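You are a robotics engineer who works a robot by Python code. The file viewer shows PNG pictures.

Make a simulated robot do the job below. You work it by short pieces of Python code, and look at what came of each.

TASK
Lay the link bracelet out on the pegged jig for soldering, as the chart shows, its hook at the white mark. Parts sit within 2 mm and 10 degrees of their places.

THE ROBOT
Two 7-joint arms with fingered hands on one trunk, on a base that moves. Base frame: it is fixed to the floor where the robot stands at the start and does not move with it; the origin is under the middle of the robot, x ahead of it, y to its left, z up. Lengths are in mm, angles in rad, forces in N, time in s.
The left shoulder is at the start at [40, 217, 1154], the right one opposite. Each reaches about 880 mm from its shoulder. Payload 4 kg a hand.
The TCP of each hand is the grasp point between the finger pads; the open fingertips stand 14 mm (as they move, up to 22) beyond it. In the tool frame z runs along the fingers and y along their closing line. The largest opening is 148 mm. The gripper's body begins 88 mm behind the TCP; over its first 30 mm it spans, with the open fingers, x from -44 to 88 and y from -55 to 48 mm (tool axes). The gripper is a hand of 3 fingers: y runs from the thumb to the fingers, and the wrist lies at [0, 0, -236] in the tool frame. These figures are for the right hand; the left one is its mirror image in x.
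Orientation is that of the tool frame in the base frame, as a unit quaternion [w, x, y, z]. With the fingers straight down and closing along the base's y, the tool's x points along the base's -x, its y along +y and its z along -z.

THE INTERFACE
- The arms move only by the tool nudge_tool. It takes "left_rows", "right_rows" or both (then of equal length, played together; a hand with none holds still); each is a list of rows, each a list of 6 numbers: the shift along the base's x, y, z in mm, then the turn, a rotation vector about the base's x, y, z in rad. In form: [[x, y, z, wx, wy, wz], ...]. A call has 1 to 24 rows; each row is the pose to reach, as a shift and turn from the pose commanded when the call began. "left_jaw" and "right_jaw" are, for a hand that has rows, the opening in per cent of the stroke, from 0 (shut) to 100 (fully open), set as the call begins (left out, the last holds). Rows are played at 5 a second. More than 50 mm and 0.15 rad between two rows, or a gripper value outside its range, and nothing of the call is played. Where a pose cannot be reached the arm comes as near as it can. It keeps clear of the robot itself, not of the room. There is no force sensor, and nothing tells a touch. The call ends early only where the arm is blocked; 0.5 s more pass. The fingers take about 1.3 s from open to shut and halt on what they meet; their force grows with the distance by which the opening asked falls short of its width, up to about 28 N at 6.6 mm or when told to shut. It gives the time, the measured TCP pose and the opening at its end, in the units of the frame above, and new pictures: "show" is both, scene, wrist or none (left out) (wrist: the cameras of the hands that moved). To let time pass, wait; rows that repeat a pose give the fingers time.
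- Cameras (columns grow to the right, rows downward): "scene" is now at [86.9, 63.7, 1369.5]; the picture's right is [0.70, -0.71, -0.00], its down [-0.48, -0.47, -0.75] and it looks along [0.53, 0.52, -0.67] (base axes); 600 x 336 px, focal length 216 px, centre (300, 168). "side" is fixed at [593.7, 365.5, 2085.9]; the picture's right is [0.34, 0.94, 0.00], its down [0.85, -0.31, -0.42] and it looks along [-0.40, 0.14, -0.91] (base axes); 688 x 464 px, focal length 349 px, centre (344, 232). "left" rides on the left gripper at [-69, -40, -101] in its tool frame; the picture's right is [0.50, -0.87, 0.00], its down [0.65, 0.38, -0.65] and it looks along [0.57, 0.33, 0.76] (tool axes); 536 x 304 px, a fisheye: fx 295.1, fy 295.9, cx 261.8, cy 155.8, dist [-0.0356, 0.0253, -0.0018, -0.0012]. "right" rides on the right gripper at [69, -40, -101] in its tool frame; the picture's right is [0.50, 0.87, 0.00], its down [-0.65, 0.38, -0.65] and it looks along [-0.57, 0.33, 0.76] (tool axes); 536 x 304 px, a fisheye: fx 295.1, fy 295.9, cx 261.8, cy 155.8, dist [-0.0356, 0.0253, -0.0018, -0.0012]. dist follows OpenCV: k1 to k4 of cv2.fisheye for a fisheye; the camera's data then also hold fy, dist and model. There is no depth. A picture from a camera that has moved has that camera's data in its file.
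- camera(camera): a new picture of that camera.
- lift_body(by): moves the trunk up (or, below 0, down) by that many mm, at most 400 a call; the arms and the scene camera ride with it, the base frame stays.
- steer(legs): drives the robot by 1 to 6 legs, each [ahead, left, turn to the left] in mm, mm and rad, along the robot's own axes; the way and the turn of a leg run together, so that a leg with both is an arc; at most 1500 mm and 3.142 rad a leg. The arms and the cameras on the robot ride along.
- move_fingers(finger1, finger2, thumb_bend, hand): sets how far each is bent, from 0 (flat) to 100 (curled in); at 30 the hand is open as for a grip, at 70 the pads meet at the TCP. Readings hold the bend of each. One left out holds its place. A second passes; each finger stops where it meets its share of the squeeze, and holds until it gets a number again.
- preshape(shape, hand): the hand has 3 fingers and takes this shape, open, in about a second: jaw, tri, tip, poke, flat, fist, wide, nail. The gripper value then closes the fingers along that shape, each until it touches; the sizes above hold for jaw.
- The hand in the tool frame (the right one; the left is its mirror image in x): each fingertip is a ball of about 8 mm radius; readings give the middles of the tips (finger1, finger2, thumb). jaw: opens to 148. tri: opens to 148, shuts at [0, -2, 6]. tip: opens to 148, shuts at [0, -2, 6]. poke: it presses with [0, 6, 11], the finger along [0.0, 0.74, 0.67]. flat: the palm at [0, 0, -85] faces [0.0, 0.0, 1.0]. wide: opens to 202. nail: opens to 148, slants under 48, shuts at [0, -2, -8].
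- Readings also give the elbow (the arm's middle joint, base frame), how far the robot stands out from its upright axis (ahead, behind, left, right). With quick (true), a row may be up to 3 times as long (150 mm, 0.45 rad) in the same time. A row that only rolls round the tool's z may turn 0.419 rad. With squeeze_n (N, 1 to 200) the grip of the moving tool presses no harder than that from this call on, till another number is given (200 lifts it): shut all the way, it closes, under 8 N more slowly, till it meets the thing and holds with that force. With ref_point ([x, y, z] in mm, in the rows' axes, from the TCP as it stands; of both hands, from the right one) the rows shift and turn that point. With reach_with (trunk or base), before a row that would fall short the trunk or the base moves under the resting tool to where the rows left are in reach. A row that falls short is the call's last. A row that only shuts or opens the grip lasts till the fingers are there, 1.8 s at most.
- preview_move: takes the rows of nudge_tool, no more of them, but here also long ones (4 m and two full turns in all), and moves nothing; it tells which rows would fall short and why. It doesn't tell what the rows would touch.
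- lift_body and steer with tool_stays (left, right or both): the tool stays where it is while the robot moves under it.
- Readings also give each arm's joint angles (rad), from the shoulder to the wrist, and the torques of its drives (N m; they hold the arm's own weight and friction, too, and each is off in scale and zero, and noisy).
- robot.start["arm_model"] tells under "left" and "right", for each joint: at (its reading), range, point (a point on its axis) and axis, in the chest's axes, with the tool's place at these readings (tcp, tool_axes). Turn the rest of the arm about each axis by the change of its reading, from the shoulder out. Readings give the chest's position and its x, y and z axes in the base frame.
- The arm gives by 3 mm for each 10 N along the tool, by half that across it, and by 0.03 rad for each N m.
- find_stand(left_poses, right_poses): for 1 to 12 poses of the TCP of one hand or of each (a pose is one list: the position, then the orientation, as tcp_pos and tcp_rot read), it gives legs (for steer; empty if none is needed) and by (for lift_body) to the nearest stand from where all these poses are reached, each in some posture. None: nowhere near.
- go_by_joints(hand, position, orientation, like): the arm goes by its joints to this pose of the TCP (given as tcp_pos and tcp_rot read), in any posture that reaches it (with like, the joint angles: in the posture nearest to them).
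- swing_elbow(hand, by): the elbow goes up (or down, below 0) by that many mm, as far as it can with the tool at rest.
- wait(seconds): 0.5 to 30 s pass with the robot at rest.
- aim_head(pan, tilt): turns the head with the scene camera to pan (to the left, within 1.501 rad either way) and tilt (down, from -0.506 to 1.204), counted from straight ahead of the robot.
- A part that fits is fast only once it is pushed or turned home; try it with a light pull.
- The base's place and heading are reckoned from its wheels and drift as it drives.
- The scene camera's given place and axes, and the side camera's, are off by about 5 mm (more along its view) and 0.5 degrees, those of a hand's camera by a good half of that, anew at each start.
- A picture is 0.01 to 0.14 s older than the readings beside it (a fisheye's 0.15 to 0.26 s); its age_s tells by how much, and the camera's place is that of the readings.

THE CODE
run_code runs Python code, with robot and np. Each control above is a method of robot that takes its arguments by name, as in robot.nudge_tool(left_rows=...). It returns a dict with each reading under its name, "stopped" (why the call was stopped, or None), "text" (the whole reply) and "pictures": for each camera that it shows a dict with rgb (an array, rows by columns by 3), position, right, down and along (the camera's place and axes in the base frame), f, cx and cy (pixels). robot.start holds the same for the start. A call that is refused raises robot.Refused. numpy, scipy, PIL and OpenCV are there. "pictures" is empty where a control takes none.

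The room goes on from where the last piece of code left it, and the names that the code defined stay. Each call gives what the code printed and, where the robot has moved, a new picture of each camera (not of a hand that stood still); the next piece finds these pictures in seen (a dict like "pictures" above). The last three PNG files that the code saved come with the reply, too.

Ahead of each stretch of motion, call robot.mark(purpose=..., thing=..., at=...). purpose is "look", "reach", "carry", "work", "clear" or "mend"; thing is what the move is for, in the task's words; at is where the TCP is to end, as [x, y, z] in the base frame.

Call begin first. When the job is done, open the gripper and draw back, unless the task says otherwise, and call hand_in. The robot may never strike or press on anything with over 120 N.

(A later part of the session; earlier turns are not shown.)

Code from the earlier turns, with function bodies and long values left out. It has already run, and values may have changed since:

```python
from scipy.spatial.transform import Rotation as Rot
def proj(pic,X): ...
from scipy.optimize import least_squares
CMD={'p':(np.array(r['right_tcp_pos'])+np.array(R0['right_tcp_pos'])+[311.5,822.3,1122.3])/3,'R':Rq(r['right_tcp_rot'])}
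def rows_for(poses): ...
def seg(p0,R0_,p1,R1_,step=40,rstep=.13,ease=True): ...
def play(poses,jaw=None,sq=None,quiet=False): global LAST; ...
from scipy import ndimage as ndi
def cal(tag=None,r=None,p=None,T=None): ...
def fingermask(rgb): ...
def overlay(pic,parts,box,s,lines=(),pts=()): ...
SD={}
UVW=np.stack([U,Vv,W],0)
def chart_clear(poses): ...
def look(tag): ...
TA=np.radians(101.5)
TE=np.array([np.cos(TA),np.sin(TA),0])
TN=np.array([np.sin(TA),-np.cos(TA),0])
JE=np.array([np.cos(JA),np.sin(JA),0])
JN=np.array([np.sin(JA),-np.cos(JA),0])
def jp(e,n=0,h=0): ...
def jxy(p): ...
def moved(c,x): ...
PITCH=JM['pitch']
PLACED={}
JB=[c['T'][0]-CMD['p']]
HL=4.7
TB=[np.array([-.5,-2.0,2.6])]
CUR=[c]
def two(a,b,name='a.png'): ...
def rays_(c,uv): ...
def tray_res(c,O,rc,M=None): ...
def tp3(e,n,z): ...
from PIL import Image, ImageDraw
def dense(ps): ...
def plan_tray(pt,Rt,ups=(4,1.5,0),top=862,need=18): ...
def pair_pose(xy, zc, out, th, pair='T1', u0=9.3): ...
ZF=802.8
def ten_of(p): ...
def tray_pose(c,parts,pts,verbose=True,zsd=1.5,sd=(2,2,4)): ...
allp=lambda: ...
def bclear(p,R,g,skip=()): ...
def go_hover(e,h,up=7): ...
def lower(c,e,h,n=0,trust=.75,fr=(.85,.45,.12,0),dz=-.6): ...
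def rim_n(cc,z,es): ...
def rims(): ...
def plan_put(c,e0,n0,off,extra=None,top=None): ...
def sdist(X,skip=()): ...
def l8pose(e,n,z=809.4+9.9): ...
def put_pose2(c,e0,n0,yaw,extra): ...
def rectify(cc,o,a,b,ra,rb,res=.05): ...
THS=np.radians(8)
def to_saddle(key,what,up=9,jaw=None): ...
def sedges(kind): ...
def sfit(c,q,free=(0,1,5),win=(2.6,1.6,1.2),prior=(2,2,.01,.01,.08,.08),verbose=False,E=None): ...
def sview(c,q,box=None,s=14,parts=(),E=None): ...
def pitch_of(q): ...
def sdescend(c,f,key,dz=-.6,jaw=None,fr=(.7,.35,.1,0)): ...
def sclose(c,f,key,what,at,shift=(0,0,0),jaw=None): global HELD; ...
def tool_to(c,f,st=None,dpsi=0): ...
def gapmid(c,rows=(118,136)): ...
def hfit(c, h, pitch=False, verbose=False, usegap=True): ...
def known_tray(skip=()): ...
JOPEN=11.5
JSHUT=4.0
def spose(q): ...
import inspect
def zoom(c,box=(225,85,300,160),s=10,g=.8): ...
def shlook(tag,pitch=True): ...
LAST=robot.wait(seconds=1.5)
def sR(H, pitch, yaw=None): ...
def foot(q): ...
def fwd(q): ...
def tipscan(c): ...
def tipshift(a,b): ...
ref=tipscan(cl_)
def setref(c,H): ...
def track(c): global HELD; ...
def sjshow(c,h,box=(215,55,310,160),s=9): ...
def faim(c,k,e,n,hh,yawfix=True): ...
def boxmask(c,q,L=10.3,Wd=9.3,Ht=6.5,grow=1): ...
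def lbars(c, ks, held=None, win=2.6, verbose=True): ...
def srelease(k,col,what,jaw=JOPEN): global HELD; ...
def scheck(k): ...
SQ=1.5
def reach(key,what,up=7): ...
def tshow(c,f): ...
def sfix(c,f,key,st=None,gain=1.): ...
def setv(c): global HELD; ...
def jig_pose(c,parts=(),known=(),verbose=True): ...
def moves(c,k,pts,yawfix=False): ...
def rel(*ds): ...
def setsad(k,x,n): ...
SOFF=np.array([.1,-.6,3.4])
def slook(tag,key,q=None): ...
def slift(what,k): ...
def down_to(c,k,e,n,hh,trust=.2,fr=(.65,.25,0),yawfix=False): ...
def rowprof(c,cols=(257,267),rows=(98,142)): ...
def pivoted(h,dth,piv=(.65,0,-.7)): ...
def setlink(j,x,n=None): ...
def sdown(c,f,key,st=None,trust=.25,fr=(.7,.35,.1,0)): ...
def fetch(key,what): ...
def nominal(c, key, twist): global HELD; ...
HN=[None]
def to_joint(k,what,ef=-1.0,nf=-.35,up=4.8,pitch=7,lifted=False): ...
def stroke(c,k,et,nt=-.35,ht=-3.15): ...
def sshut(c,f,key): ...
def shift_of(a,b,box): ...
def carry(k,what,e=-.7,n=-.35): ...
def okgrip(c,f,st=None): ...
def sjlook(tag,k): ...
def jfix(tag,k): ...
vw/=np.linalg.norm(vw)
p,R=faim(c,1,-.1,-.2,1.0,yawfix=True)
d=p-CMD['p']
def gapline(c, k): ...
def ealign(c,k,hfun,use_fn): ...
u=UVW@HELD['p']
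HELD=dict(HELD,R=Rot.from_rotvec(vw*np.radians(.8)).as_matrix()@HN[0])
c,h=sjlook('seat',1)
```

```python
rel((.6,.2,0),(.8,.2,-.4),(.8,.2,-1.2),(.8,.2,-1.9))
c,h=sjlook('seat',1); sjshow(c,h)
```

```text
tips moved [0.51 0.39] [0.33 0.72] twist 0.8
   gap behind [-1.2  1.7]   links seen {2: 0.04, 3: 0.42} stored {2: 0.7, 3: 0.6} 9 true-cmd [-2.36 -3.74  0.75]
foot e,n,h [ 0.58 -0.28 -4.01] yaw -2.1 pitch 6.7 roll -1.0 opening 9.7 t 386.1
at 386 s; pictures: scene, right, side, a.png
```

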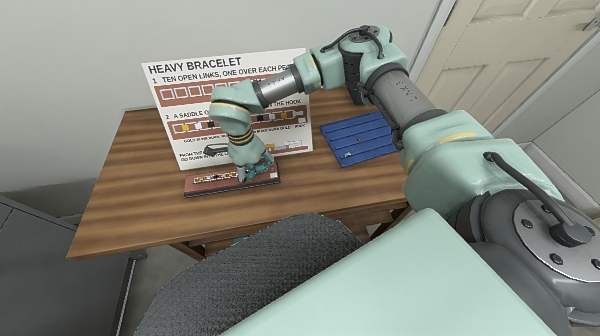

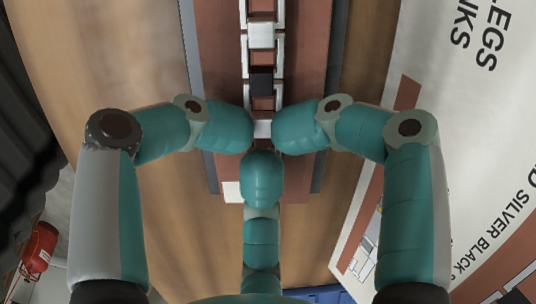

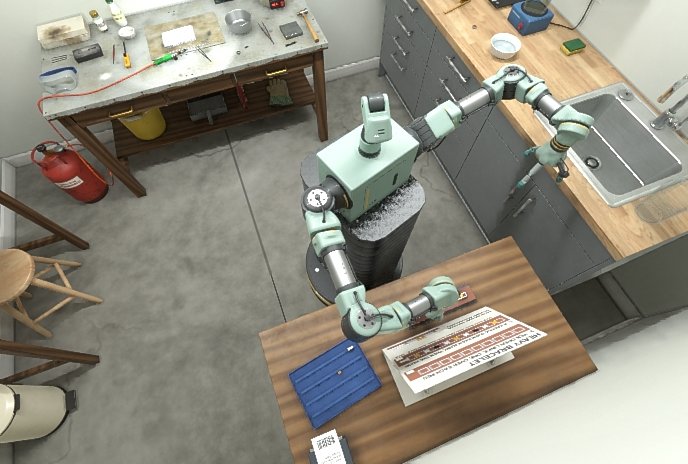

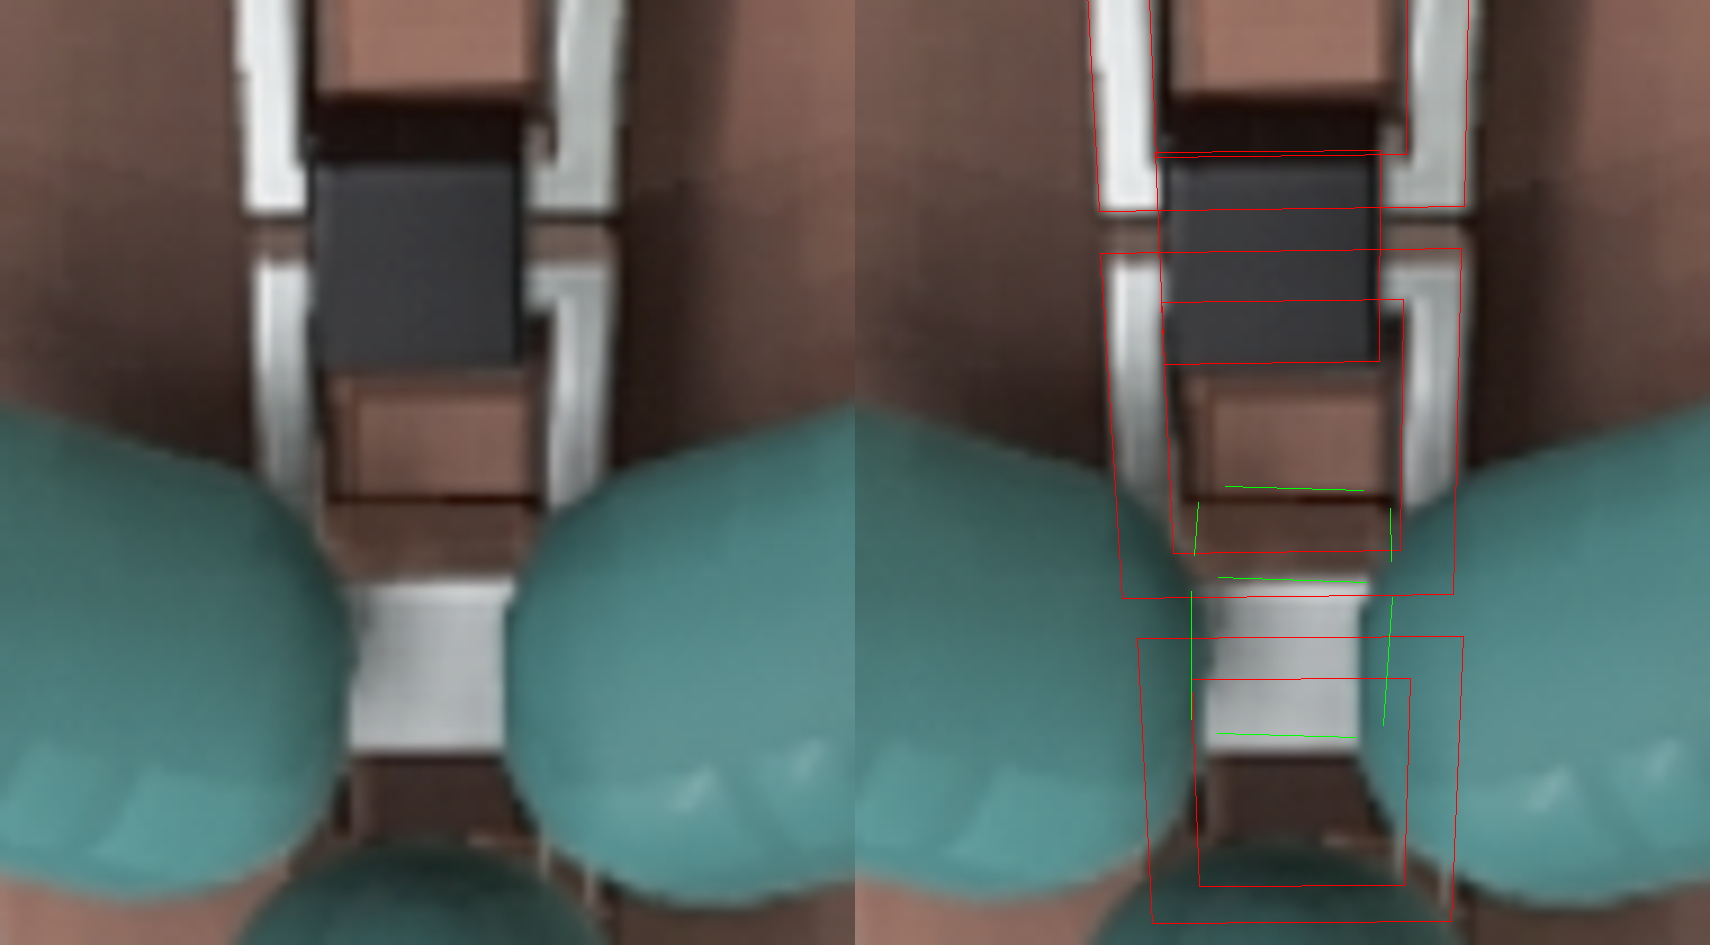

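```python
c,g=srelease(1,'silver','silver saddle on its joint')
```

```text
gap behind [-1.05  1.7 ]   links seen {1: -0.03, 2: 0.33, 3: 0.3} stored {1: 0.46, 2: 0.7, 3: 0.6} 23 true-cmd [-2.62 -3.76  0.1 ]
   edges {0: (7, -0.1), 1: (7, -0.38), 2: (7, 0.35), 3: (4, 0.34), 4: (7, -0.42)}
saddle 1 at [-0.06 -1.12  8.  ] yaw -2.1 rms 0.54
at 387 s; pictures: scene, right, side, a.png
```

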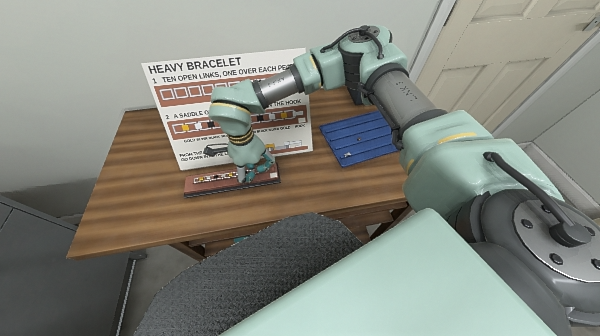

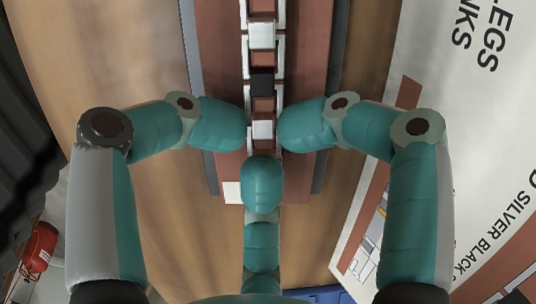

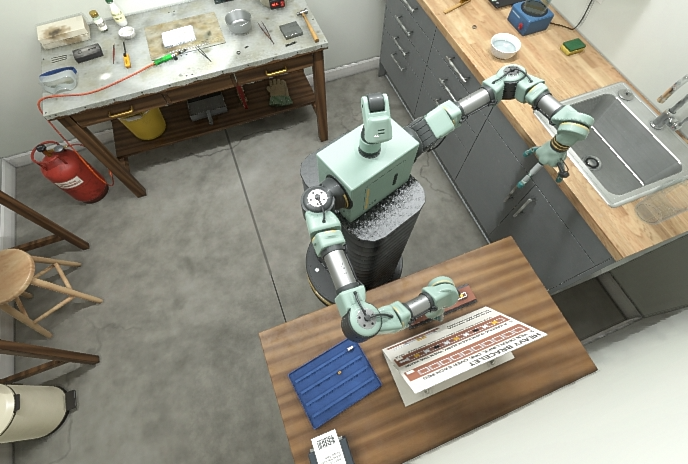

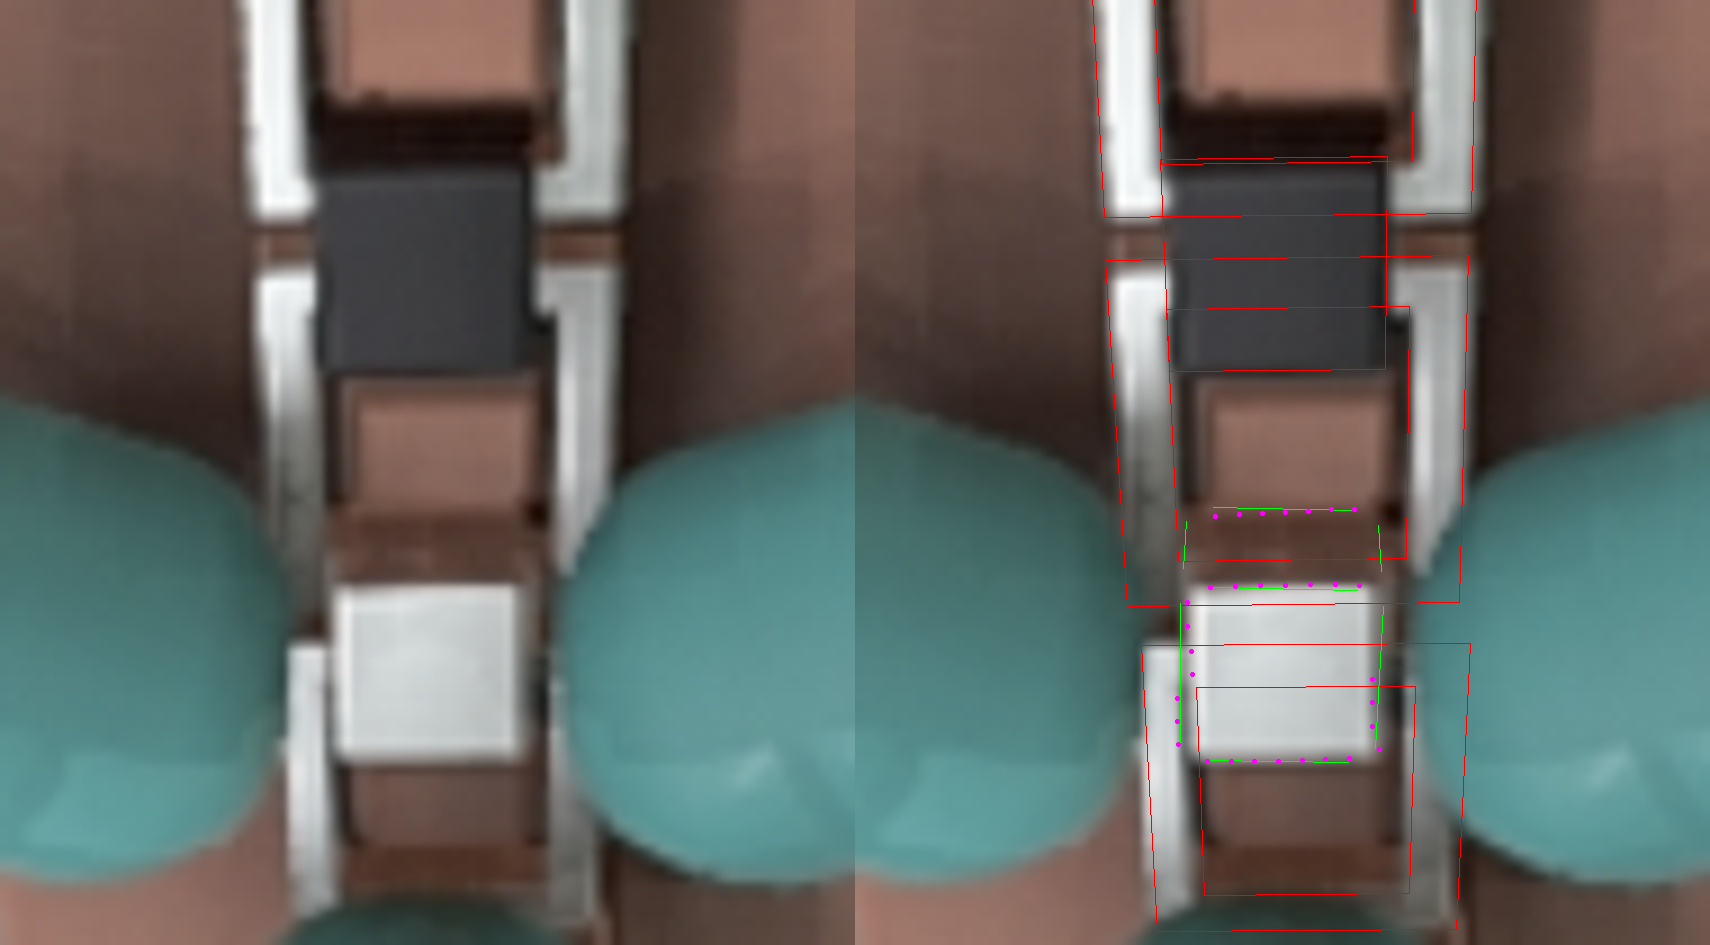

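```python
setlink(2,.25,-.45); setlink(1,.4,-.4); setsad(1,.05,-.9); setsad(2,.55,-.9); setlink(3,.5)
print({k:(ten_of(q['p']),q['kind']) for k,q in SD.items()}, SD['X1']['R'])
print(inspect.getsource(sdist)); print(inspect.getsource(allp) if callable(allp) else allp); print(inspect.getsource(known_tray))
NP=np.array([9.4,.7,3.1])
def tiltR(psi,th): return pair_pose([0,0],0,psi,np.radians(th),'T1')[1]
print(THS)
Zup=np.array([0,0,1.]); TNh=np.array([TN[0],TN[1],0.]); TEh=np.array([TE[0],TE[1],0.])
XS=dict(kind='saddle',col='gold',dim=np.array([10.3,9.3]),p=tp3(-64.3,12.5,ZF+5.15),R=np.c_[Zup,np.cross(TNh,Zup),TNh])
for th in (15,20,25):
    Rg=tiltR(TA-np.pi/2,th); pg=tp3(-64.3,10.85,811.3)-Rg@(UVW.T@NP)
    print(th,pg,bclear(pg,Rg,17,skip=('X1',)),bclear(pg,Rg,10,skip=('X1',)))
for th,hh in ((-20,9.5),(-20,7.5),(-10,6),(0,4.85),(8,4.85)):
    Rg=tiltR(TA,th); pg=tp3(-64,0,809.4+hh)-Rg@(UVW.T@NP); print(th,hh,bclear(pg,Rg,10,skip=('X1',)))
```

```text
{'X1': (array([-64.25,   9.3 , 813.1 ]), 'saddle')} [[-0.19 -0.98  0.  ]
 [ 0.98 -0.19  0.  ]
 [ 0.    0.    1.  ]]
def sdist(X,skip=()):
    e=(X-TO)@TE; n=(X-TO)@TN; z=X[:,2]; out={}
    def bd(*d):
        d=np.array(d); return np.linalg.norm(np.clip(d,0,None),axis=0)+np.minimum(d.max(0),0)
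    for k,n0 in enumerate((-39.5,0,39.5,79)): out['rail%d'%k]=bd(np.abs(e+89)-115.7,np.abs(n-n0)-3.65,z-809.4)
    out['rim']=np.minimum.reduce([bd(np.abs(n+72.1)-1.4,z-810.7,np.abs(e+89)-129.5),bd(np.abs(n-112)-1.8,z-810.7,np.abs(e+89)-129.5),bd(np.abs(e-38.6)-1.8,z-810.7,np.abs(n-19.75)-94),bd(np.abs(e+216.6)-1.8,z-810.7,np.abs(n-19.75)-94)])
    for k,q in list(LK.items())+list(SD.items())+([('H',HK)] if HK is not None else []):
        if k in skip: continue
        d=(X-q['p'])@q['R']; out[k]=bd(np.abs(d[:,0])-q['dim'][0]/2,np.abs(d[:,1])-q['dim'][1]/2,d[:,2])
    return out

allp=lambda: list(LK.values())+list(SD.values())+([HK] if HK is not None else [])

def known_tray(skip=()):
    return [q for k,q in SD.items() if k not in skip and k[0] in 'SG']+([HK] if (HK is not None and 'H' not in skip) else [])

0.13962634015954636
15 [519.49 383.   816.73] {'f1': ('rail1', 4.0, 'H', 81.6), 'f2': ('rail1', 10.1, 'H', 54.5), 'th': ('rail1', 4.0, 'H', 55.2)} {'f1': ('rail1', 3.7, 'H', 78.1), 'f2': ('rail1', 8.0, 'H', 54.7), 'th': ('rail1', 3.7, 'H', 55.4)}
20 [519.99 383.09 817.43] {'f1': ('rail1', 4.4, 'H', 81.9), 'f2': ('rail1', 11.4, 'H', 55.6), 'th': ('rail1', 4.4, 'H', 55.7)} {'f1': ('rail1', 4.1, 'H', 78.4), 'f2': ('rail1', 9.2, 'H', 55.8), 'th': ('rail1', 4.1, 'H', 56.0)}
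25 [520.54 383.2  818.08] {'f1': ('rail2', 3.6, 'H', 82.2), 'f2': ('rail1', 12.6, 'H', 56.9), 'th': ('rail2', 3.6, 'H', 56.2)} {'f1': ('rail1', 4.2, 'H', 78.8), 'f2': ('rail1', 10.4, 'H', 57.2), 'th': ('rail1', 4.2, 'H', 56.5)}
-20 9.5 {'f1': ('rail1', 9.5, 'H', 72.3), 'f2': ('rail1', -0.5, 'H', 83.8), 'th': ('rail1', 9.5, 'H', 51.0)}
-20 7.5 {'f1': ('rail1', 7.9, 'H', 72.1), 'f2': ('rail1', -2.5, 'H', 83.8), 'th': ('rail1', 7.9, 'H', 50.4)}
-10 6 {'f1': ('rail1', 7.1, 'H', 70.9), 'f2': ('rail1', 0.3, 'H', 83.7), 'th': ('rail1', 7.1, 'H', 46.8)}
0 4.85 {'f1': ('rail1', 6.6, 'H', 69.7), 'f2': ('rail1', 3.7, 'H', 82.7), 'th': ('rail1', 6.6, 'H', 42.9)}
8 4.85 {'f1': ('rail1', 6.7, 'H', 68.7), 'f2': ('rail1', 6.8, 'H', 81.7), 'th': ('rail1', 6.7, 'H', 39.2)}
at 387 s; pictures: none, as the robot has not moved
```

```python
Rg=tiltR(TA-np.pi/2,20); pg=tp3(-64.3,10.85,811.3)-Rg@(UVW.T@NP)
ps=plan_tray(pg-SOFF+[0,0,10],Rg); pv=robot.preview_move(right_rows=rows_for(ps))['text']; print(pv[:300])
if 'every row is in reach' in pv and chart_clear(dense(ps))>15:
    robot.mark(purpose="mend", thing="fallen gold saddle", at=[float(v) for v in pg])
    play(ps,jaw=JOPEN); TB[0]=SOFF.copy()
    def xlook(tag,free=(0,1,5),win=(6,2,1.2)):
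        c=look(tag); t,R=c['T']; c.update(cal(p=c,T=((t+2*(CMD['p']+TB[0]))/3,R)))
        c=tray_pose(c,allp()+[XS],known_tray(('X1',))); TB[0]=c['T'][0]-CMD['p']
        f=sfit(c,XS,win=win,free=free,verbose=True); t,R=c['T']; CUR[0]=c
        print('plate centre',ten_of(f['p']),'yaw',round(np.degrees(np.arctan2(f['R'][1,2],f['R'][0,2])-TA)+90,1),'rms',round(f['rms'],2),len(f['O']),'nail at',ten_of(t+R@(UVW.T@NP)),'true-cmd',TB[0],'read-cmd',np.array(LAST['right_tcp_pos'])-CMD['p'])
        return c,f
    c,f=xlook('Xh'); two(sview(c,f,box=(215,60,310,160),s=7),Image.fromarray(c['rgb']).resize((1234,700)))
```

```text
18 rows, chart clear 28 25 (440, 445, (0.1, 0.9))
every row is in reach
right fingertips at the last pose, as now bent (base frame): [[532.0, 370.0, 830.0], [508.0, 380.0, 839.0], [527.0, 398.0, 830.0]]
t 391.4 tcp [520.1, 382.7, 824.3] err [ 0.21 -0.99  0.27] rot err(mrad) [-5.  3. -5.] gap 17.3 stopped None
(pictures until still: 4 )
tray fix [-0.62 -0.11 -0.27  0.36  0.46  4.57] sd [0.75 1.98 0.77] edges 31 pts 0 rms 0.52
   edges {0: (7, -0.87), 1: (7, 0.48), 2: (7, 0.3), 3: (7, 0.14), 4: (7, -0.34), 5: (3, -0.3), 6: (3, 0.29)}
plate centre [-66.35  12.7  807.95] yaw 0.2 rms 0.53 41 nail at [-64.47   9.9  820.21] true-cmd [-0.78 -0.91  2.34] read-cmd [ 0.21 -0.99  0.27]
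at 391 s; pictures: scene, right, side, a.png
```

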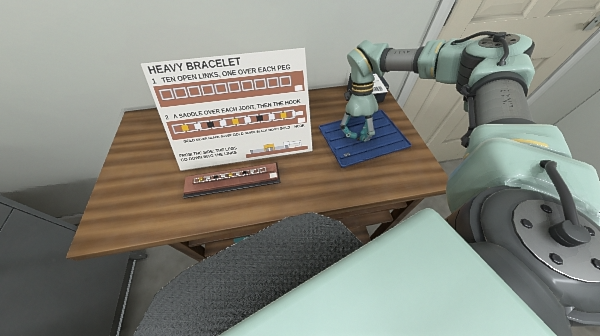

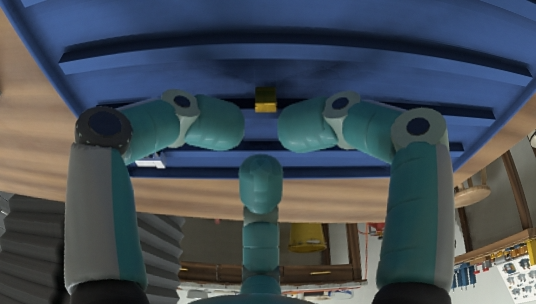

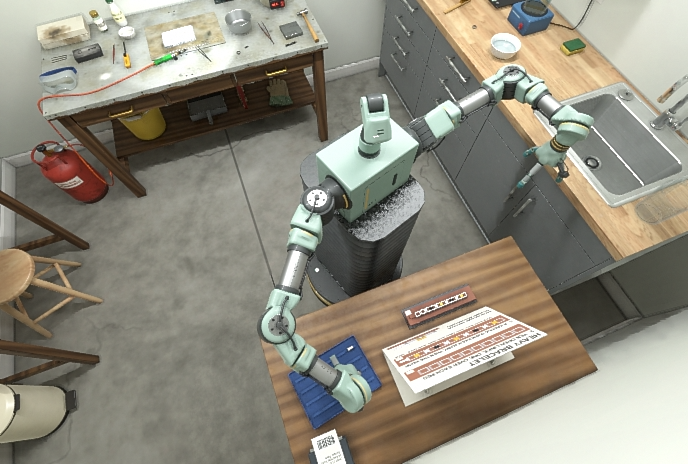

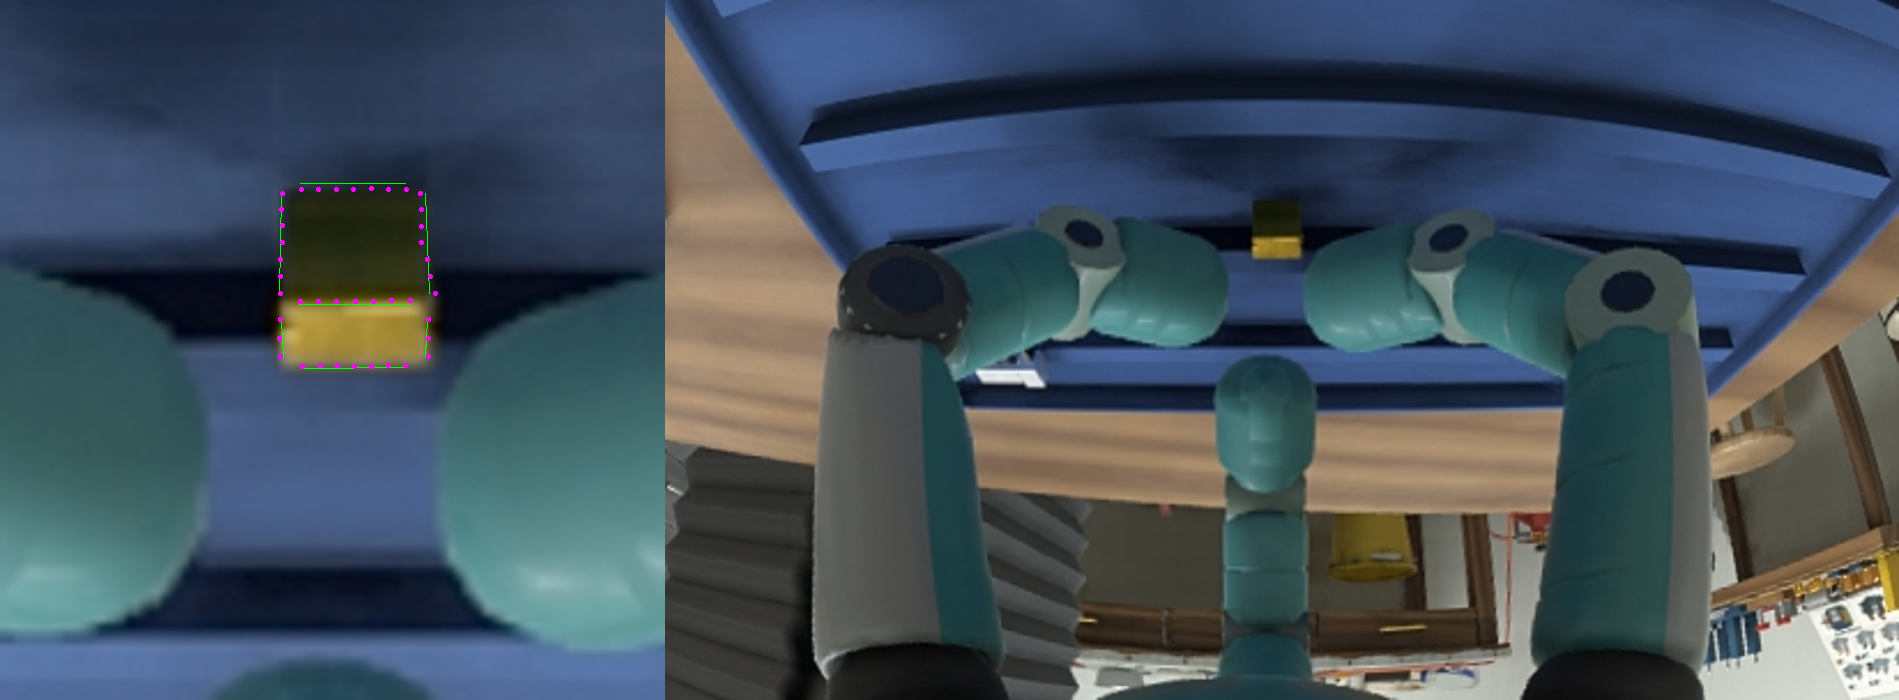

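```python
L=[np.array([tp3(e,n0+a,809.4) for e,a in ((-204.7,-3.65),(-204.7,3.65))]) for n0 in(-39.5,0,39.5,79)]+[np.array([tp3(e,n0+a,809.4) for e,a in ((26.7,-3.65),(26.7,3.65))]) for n0 in(-39.5,0,39.5,79)]
L+=[np.array([tp3(e,n0+a,809.4) for e in np.linspace(-204.7,26.7,40)]) for n0 in(-39.5,0,39.5,79) for a in(-3.65,3.65)]
two(overlay(c,[],(40,30,150,130),7,lines=L),overlay(c,[],(426,50,536,150),7,lines=L))
```

```text
at 391 s; pictures: a.png
```

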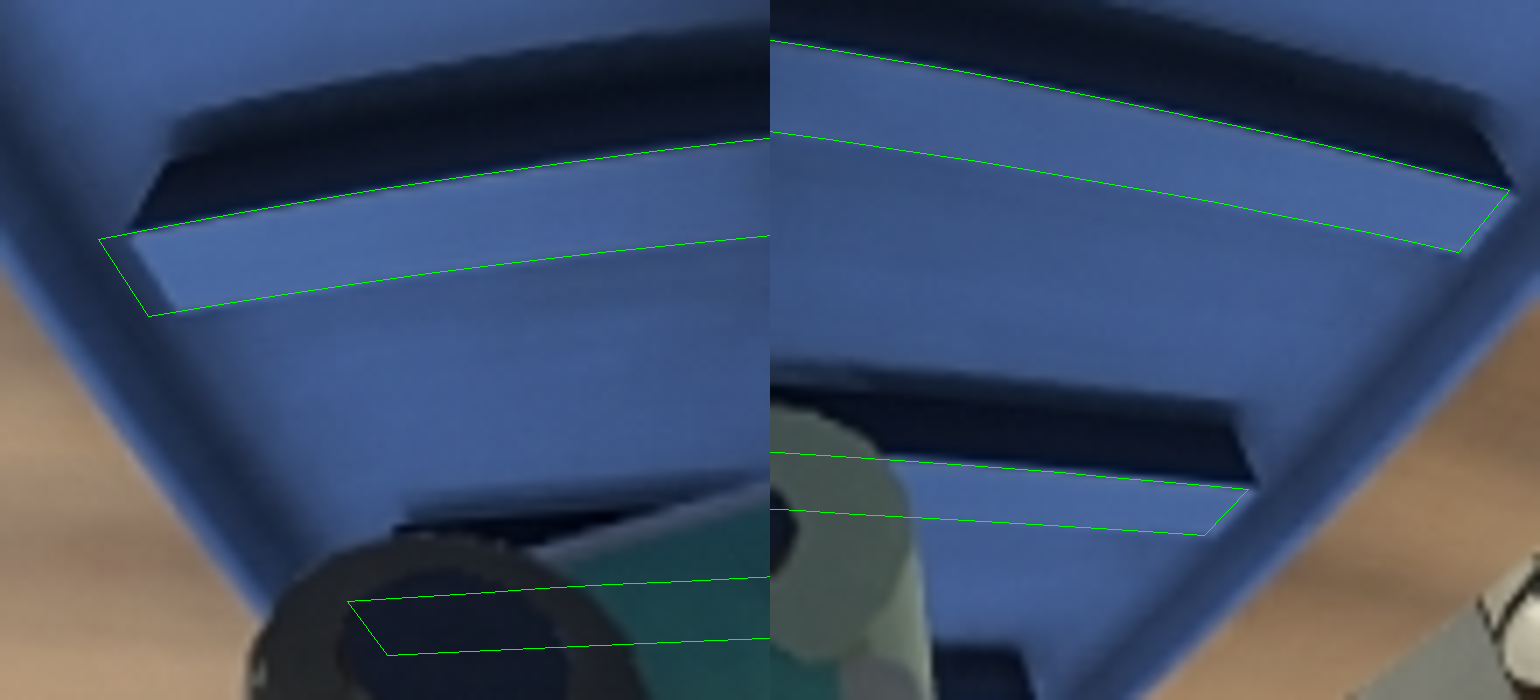

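```python
def rail_ends(c):
    x=np.log(c['rgb'].astype(float).mean(2)+10); om=ndi.binary_dilation(fingermask(c['rgb']),iterations=2); ob=[]
    for n0,e0,sg in ((39.5,26.7,1),(39.5,-204.7,-1),(0,-204.7,-1),(79,26.7,1),(79,-204.7,-1)):
        es=e0+np.arange(-6,6,.1); uv=proj(c,np.array([tp3(e,n0+3.65,806.5) for e in es]))
        if uv.min()<2 or uv[:,0].max()>533 or om[uv[:,1].astype(int),uv[:,0].astype(int)].any(): continue
        y=ndi.map_coordinates(x,uv[:,::-1].T,order=1); g=sg*ndi.gaussian_filter1d(y,4,order=1); i=np.argmax(g)
        if 8<i<len(es)-8 and g[i]>.02:
            d=uv[i+3]-uv[i-3]; ob.append((tp3(e0,n0+3.65,806.5),uv[i],d/np.linalg.norm(d),round(es[i]-e0,1)))
    return ob
def xpose(c):
    c=tray_pose(c,allp()+[XS],[],verbose=False); c0=c; O=c['O']; rc=rays_(c,O[:,2:4]); ob=rail_ends(c)
    def fr(x):
        d=moved(c0,x); return np.concatenate([tray_res(d,O,rc),[(proj(d,X)[0]-uv)@t/.5 for X,uv,t,_ in ob],x/[2,3,1.5,3,3,3]])
    s=least_squares(fr,np.zeros(6),loss='soft_l1'); sd_=np.sqrt(np.diag(np.linalg.inv(s.jac.T@s.jac)))
    print('ends',[o[3] for o in ob],'fix',s.x,'sd',sd_[:3],'res',s.fun[len(O):len(O)+len(ob)]*.5); return moved(c0,s.x)
def xlook(tag,free=(0,1,5),win=(4,2,1.2)):
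    c=look(tag); t,R=c['T']; c.update(cal(p=c,T=((t+2*(CMD['p']+TB[0]))/3,R)))
    c=xpose(c); TB[0]=c['T'][0]-CMD['p']
    f=sfit(c,XS,win=win,free=free,verbose=True); t,R=c['T']; CUR[0]=c; c['nail']=t+R@(UVW.T@NP)
    print('plate centre',ten_of(f['p']),'yaw',round(np.degrees(np.arctan2(f['R'][1,2],f['R'][0,2])-TA)+90,1),'rms',round(f['rms'],2),len(f['O']),'nail at',ten_of(c['nail']),'true-cmd',TB[0],'read-cmd',np.array(LAST['right_tcp_pos'])-CMD['p'])
    return c,f
c,f=xlook('Xh')
```

```text
(pictures until still: 6 )
ends [np.float64(-2.9), np.float64(-1.2)] fix [ 0.08  2.29  0.61 -0.44 -0.52  0.57] sd [0.27 0.39 0.28] res [ 0.09 -0.1 ]
   edges {0: (7, -0.78), 1: (7, 0.5), 2: (7, 0.27), 3: (7, 0.12), 4: (7, -0.22), 5: (3, -0.36), 6: (3, 0.32)}
plate centre [-64.23  12.57 807.95] yaw 0.2 rms 0.49 41 nail at [-62.33  10.17 820.53] true-cmd [-0.91  1.24  2.66] read-cmd [ 0.21 -0.99  0.27]
at 391 s; pictures: none, as the robot has not moved
```

```python
XS=dict(XS,p=f['p'],R=f['R'])
def xmove(c,e,n,z,fr=(.6,.25,0)):
    d=tp3(e,n,z)-c['nail']; p=CMD['p']+d; print('step',np.round([d@TEh,d@TNh,d[2]],2)); play([(p+[0,0,-d[2]*a],CMD['R']) for a in fr],quiet=True)
def xshow(c,f):
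    im=sview(c,f,box=(215,70,310,170),s=7); u,v=(proj(c,c['nail'])[0]+.5-[215,70])*7; ImageDraw.Draw(im).line([u-60,v,u+60,v],fill=(255,0,0)); two(im,Image.fromarray(c['rgb']).resize((1234,700)))
xmove(c,-64.0,10.9,811.6)
c,f=xlook('Xg'); xshow(c,f)
```

```text
step [-1.67  0.73 -8.93]
(pictures until still: 7 )
ends [np.float64(0.9), np.float64(-1.1)] fix [-0.37 -0.23 -0.39 -0.26  1.64 -0.17] sd [0.36 0.49 0.27] res [-0.31  0.67]
   edges {0: (7, -0.8), 1: (7, 0.34), 2: (7, 0.45), 3: (7, 0.19), 4: (7, -0.24), 5: (3, -0.47), 6: (3, 0.71)}
plate centre [-64.7   12.45 807.95] yaw 2.5 rms 0.58 41 nail at [-65.63  11.02 812.48] true-cmd [-0.51 -0.34  3.52] read-cmd [-0.51 -4.08  1.8 ]
at 393 s; pictures: scene, right, side, a.png
```

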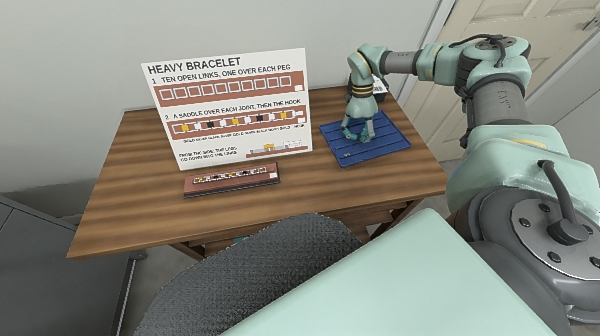

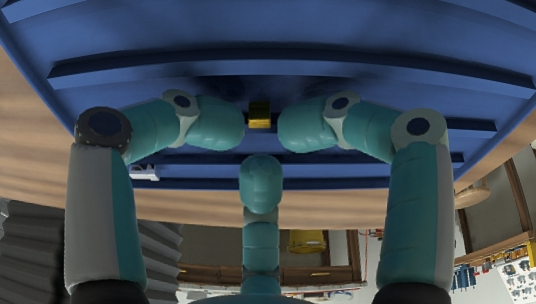

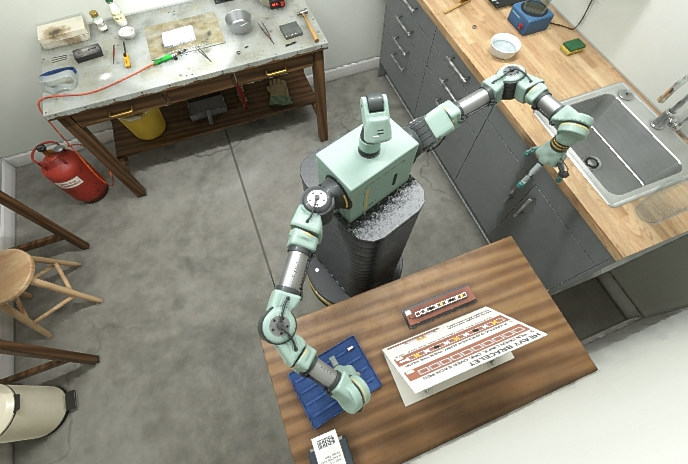

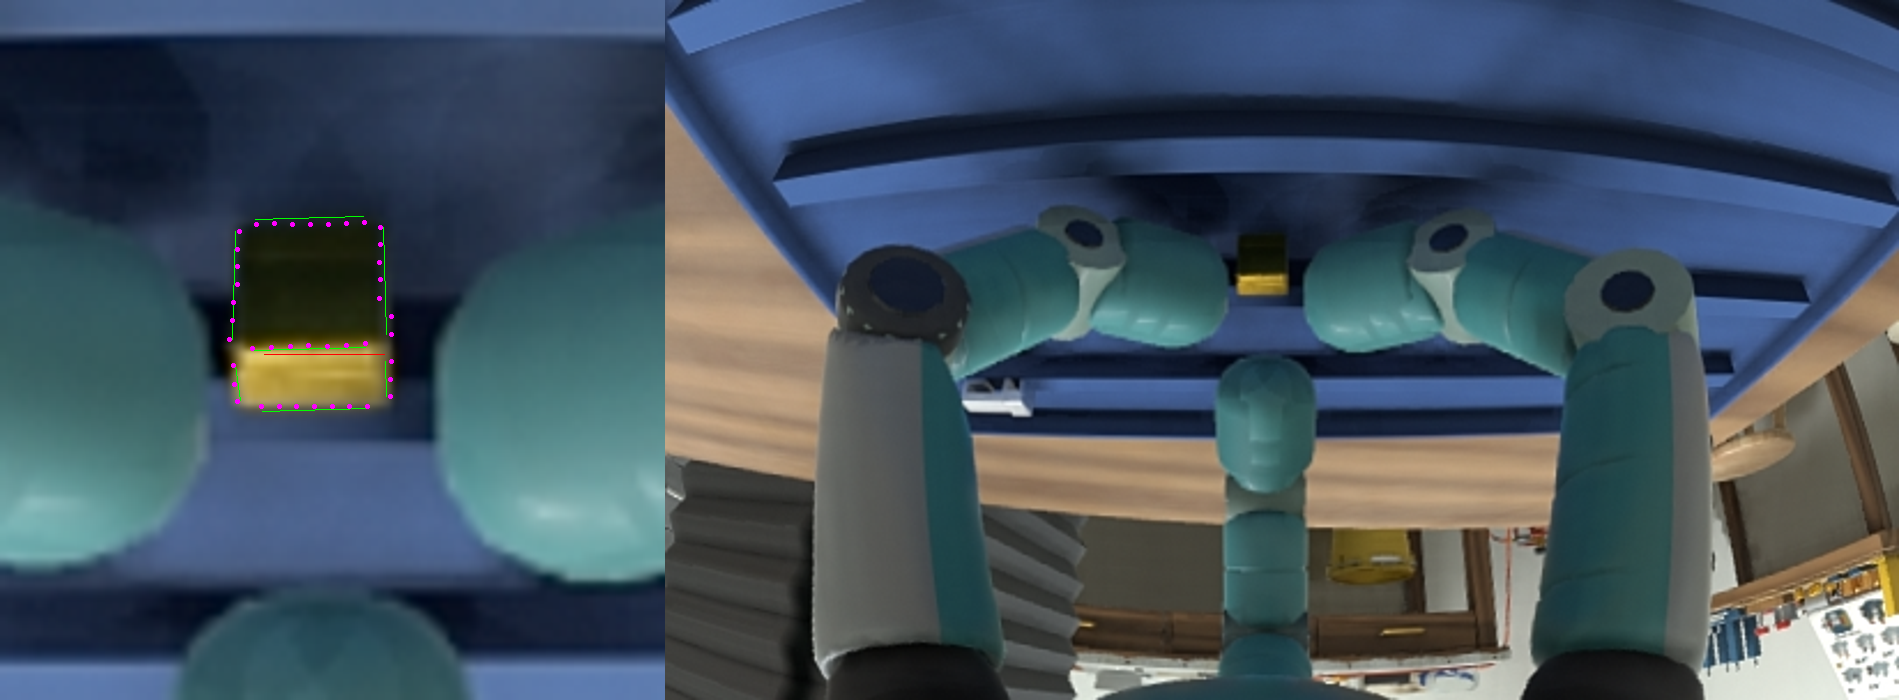

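```python
xmove(c,-64.6,10.85,811.65,fr=(0,))
c,f=xlook('Xg'); xshow(c,f)
```

```text
step [ 1.03 -0.17 -0.83]
(pictures until still: 4 )
ends [np.float64(0.1), np.float64(-1.2)] fix [-0.27  0.25 -0.2   0.36  1.31 -0.77] sd [0.24 0.39 0.2 ] res [-0.24  0.45]
   edges {0: (7, -0.39), 1: (7, 0.63), 2: (7, 0.12), 3: (7, 0.17), 4: (7, -0.17), 5: (3, -0.47), 6: (3, 0.5)}
plate centre [-64.86  12.49 807.95] yaw 3.1 rms 0.51 41 nail at [-65.23  11.22 811.29] true-cmd [-0.01 -0.88  3.18] read-cmd [ 0.34 -3.66  0.93]
at 393 s; pictures: scene, side, a.png
```

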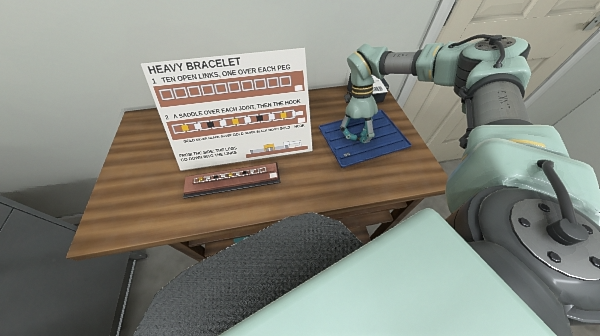

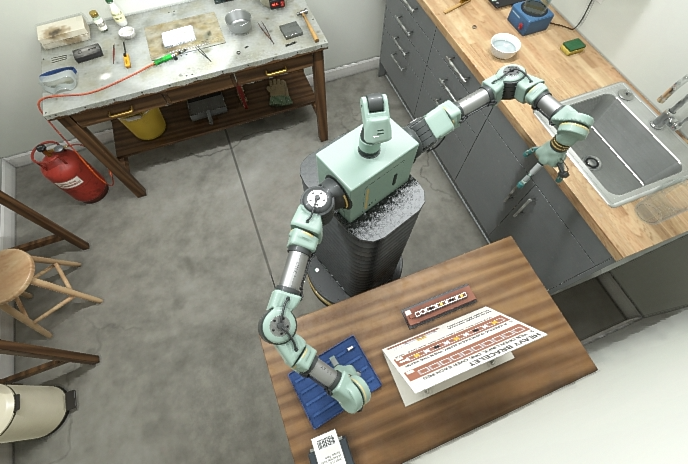

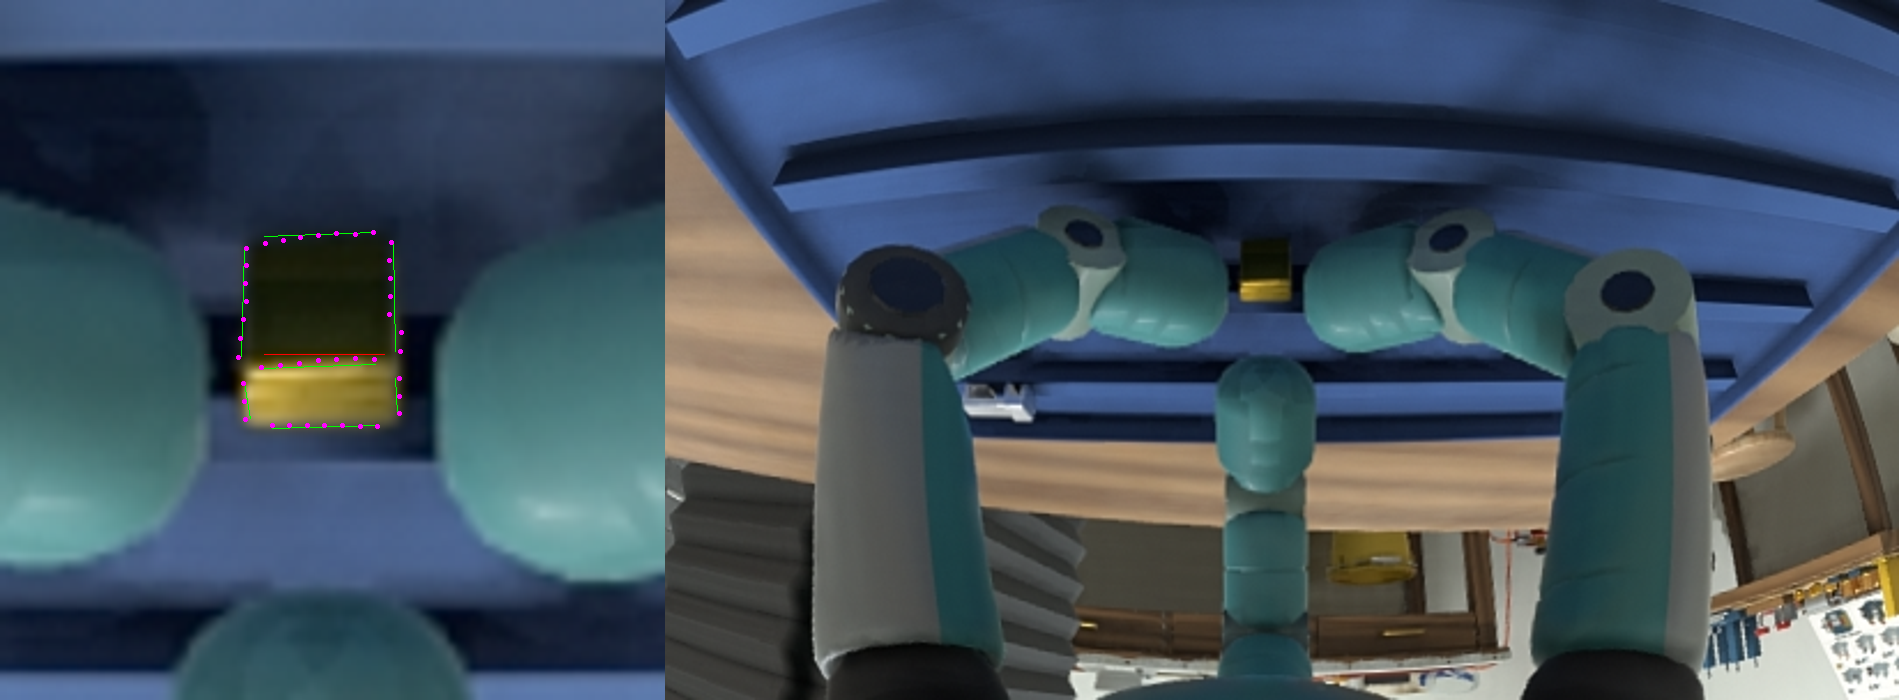

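```python
XS=dict(XS,p=f['p'],R=f['R']); c0=c
play([(CMD['p'],CMD['R'])],jaw=JSHUT,sq=SQ)
c,f=xlook('Xc',free=(0,1)); print(gapmid(c),[np.round(x[:2],2).tolist() for x,n,m in tipshift(ref,tipscan(c))])
two(zoom(c0,g=.6),zoom(c,g=.6))
```

```text
t 394.2 tcp [520.9, 379.4, 815.3] err [ 0.34 -3.76  1.03] rot err(mrad) [-5.  3. -5.] gap 10.7 stopped None
ends [np.float64(-0.8), np.float64(-3.4)] fix [-0.93  1.75 -0.58 -2.05  1.45  1.64] sd [0.5  0.62 0.4 ] res [-0.29  1.02]
   edges {0: (6, -0.16), 1: (6, 0.5), 2: (6, 0.17), 3: (4, 0.33), 4: (4, -0.54)}
plate centre [-64.79  11.57 807.95] yaw 3.1 rms 0.61 26 nail at [-64.06  10.76 811.23] true-cmd [-0.68  0.17  3.12] read-cmd [ 0.34 -3.76  1.03]
(np.float64(252.6999999999995), np.float64(270.87999999999846)) [[-1.08, 0.6], [2.65, 2.1]]
at 394 s; pictures: scene, right, side, a.png
```

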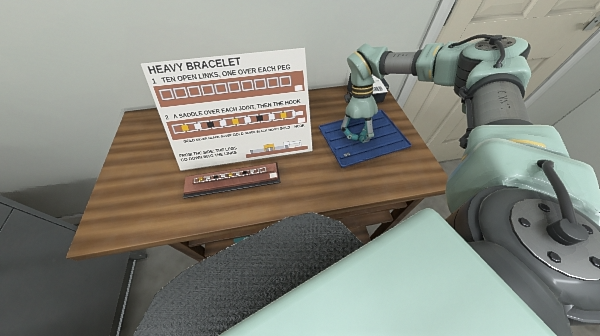

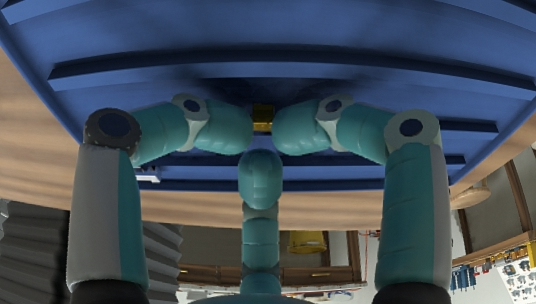

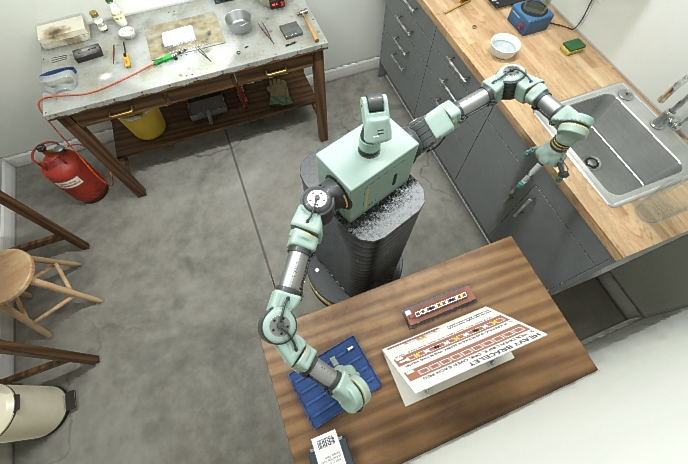

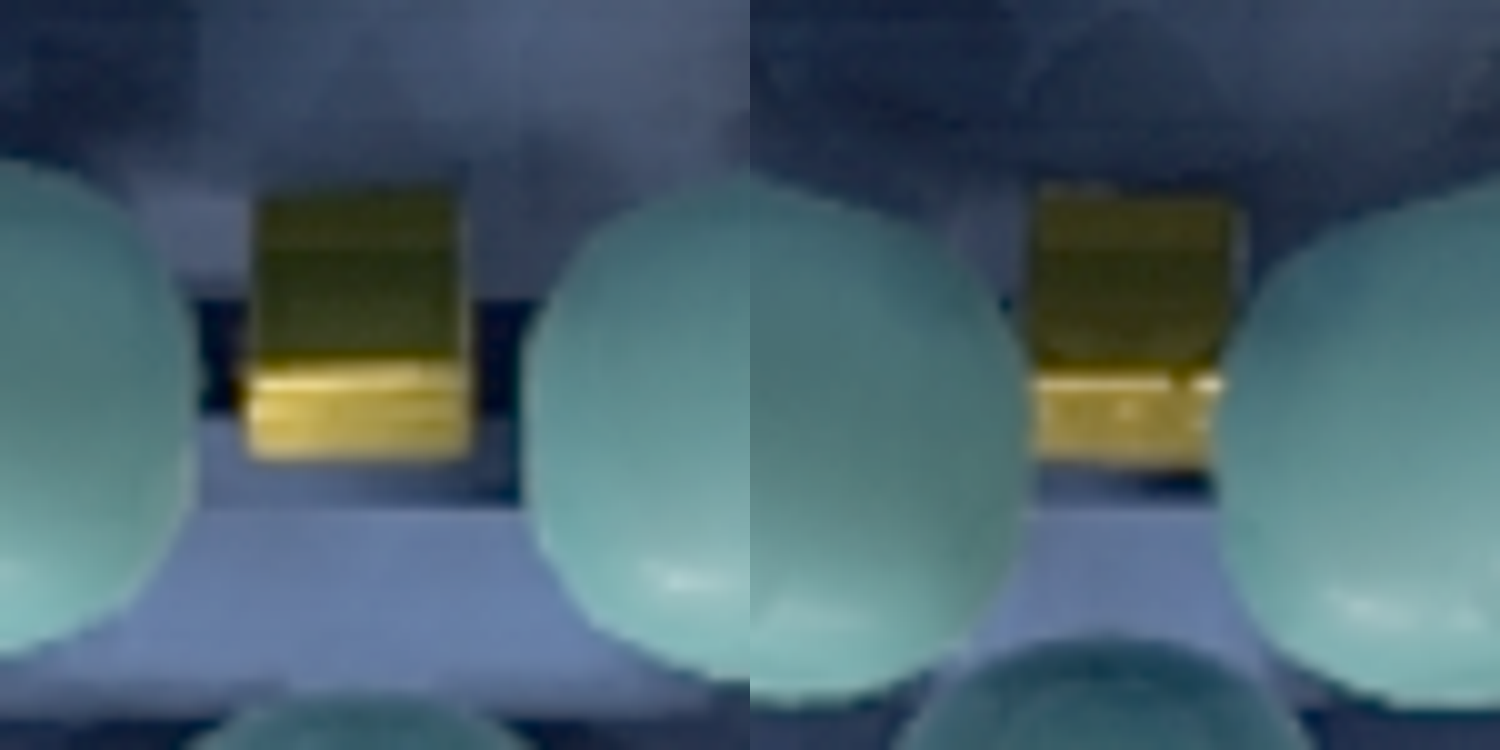

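```python
cX=c; TB[0]=np.array([-.05,-.8,3.15])
robot.mark(purpose="mend", thing="roll the fallen gold saddle upright over the rail", at=[float(v) for v in tp3(-65,-12,822)])
p=CMD['p']; R=CMD['R']; play([(p+[0,0,a],R) for a in (2,4.4)],quiet=True); TB[0]=TB[0]-[0,0,1.3]
def xl(tag):
    c=look(tag); t,R=c['T']; c.update(cal(p=c,T=(CMD['p']+TB[0],R))); c=xpose(c); TB[0]=c['T'][0]-CMD['p']; t,R=c['T']; CUR[0]=c; c['nail']=t+R@(UVW.T@NP)
    print('nail at',ten_of(c['nail']),'true-cmd',TB[0],'read-cmd',np.array(LAST['right_tcp_pos'])-CMD['p'],'gap',np.round(gapmid(c),1),LAST['right_finger_gap']); return c
c=xl('Xl'); two(zoom(cX,g=.6),zoom(c,g=.6))
```

```text
ends [np.float64(0.3), np.float64(-1.8)] fix [-0.5   0.33 -0.43  0.13  1.97 -0.46] sd [0.35 0.47 0.29] res [-0.29  0.65]
nail at [-64.71  11.14 815.38] true-cmd [-0.19 -0.4   2.86] read-cmd [ 0.14 -3.16  0.93] gap [252.9 270.7] 10.1
at 395 s; pictures: scene, right, side, a.png
```

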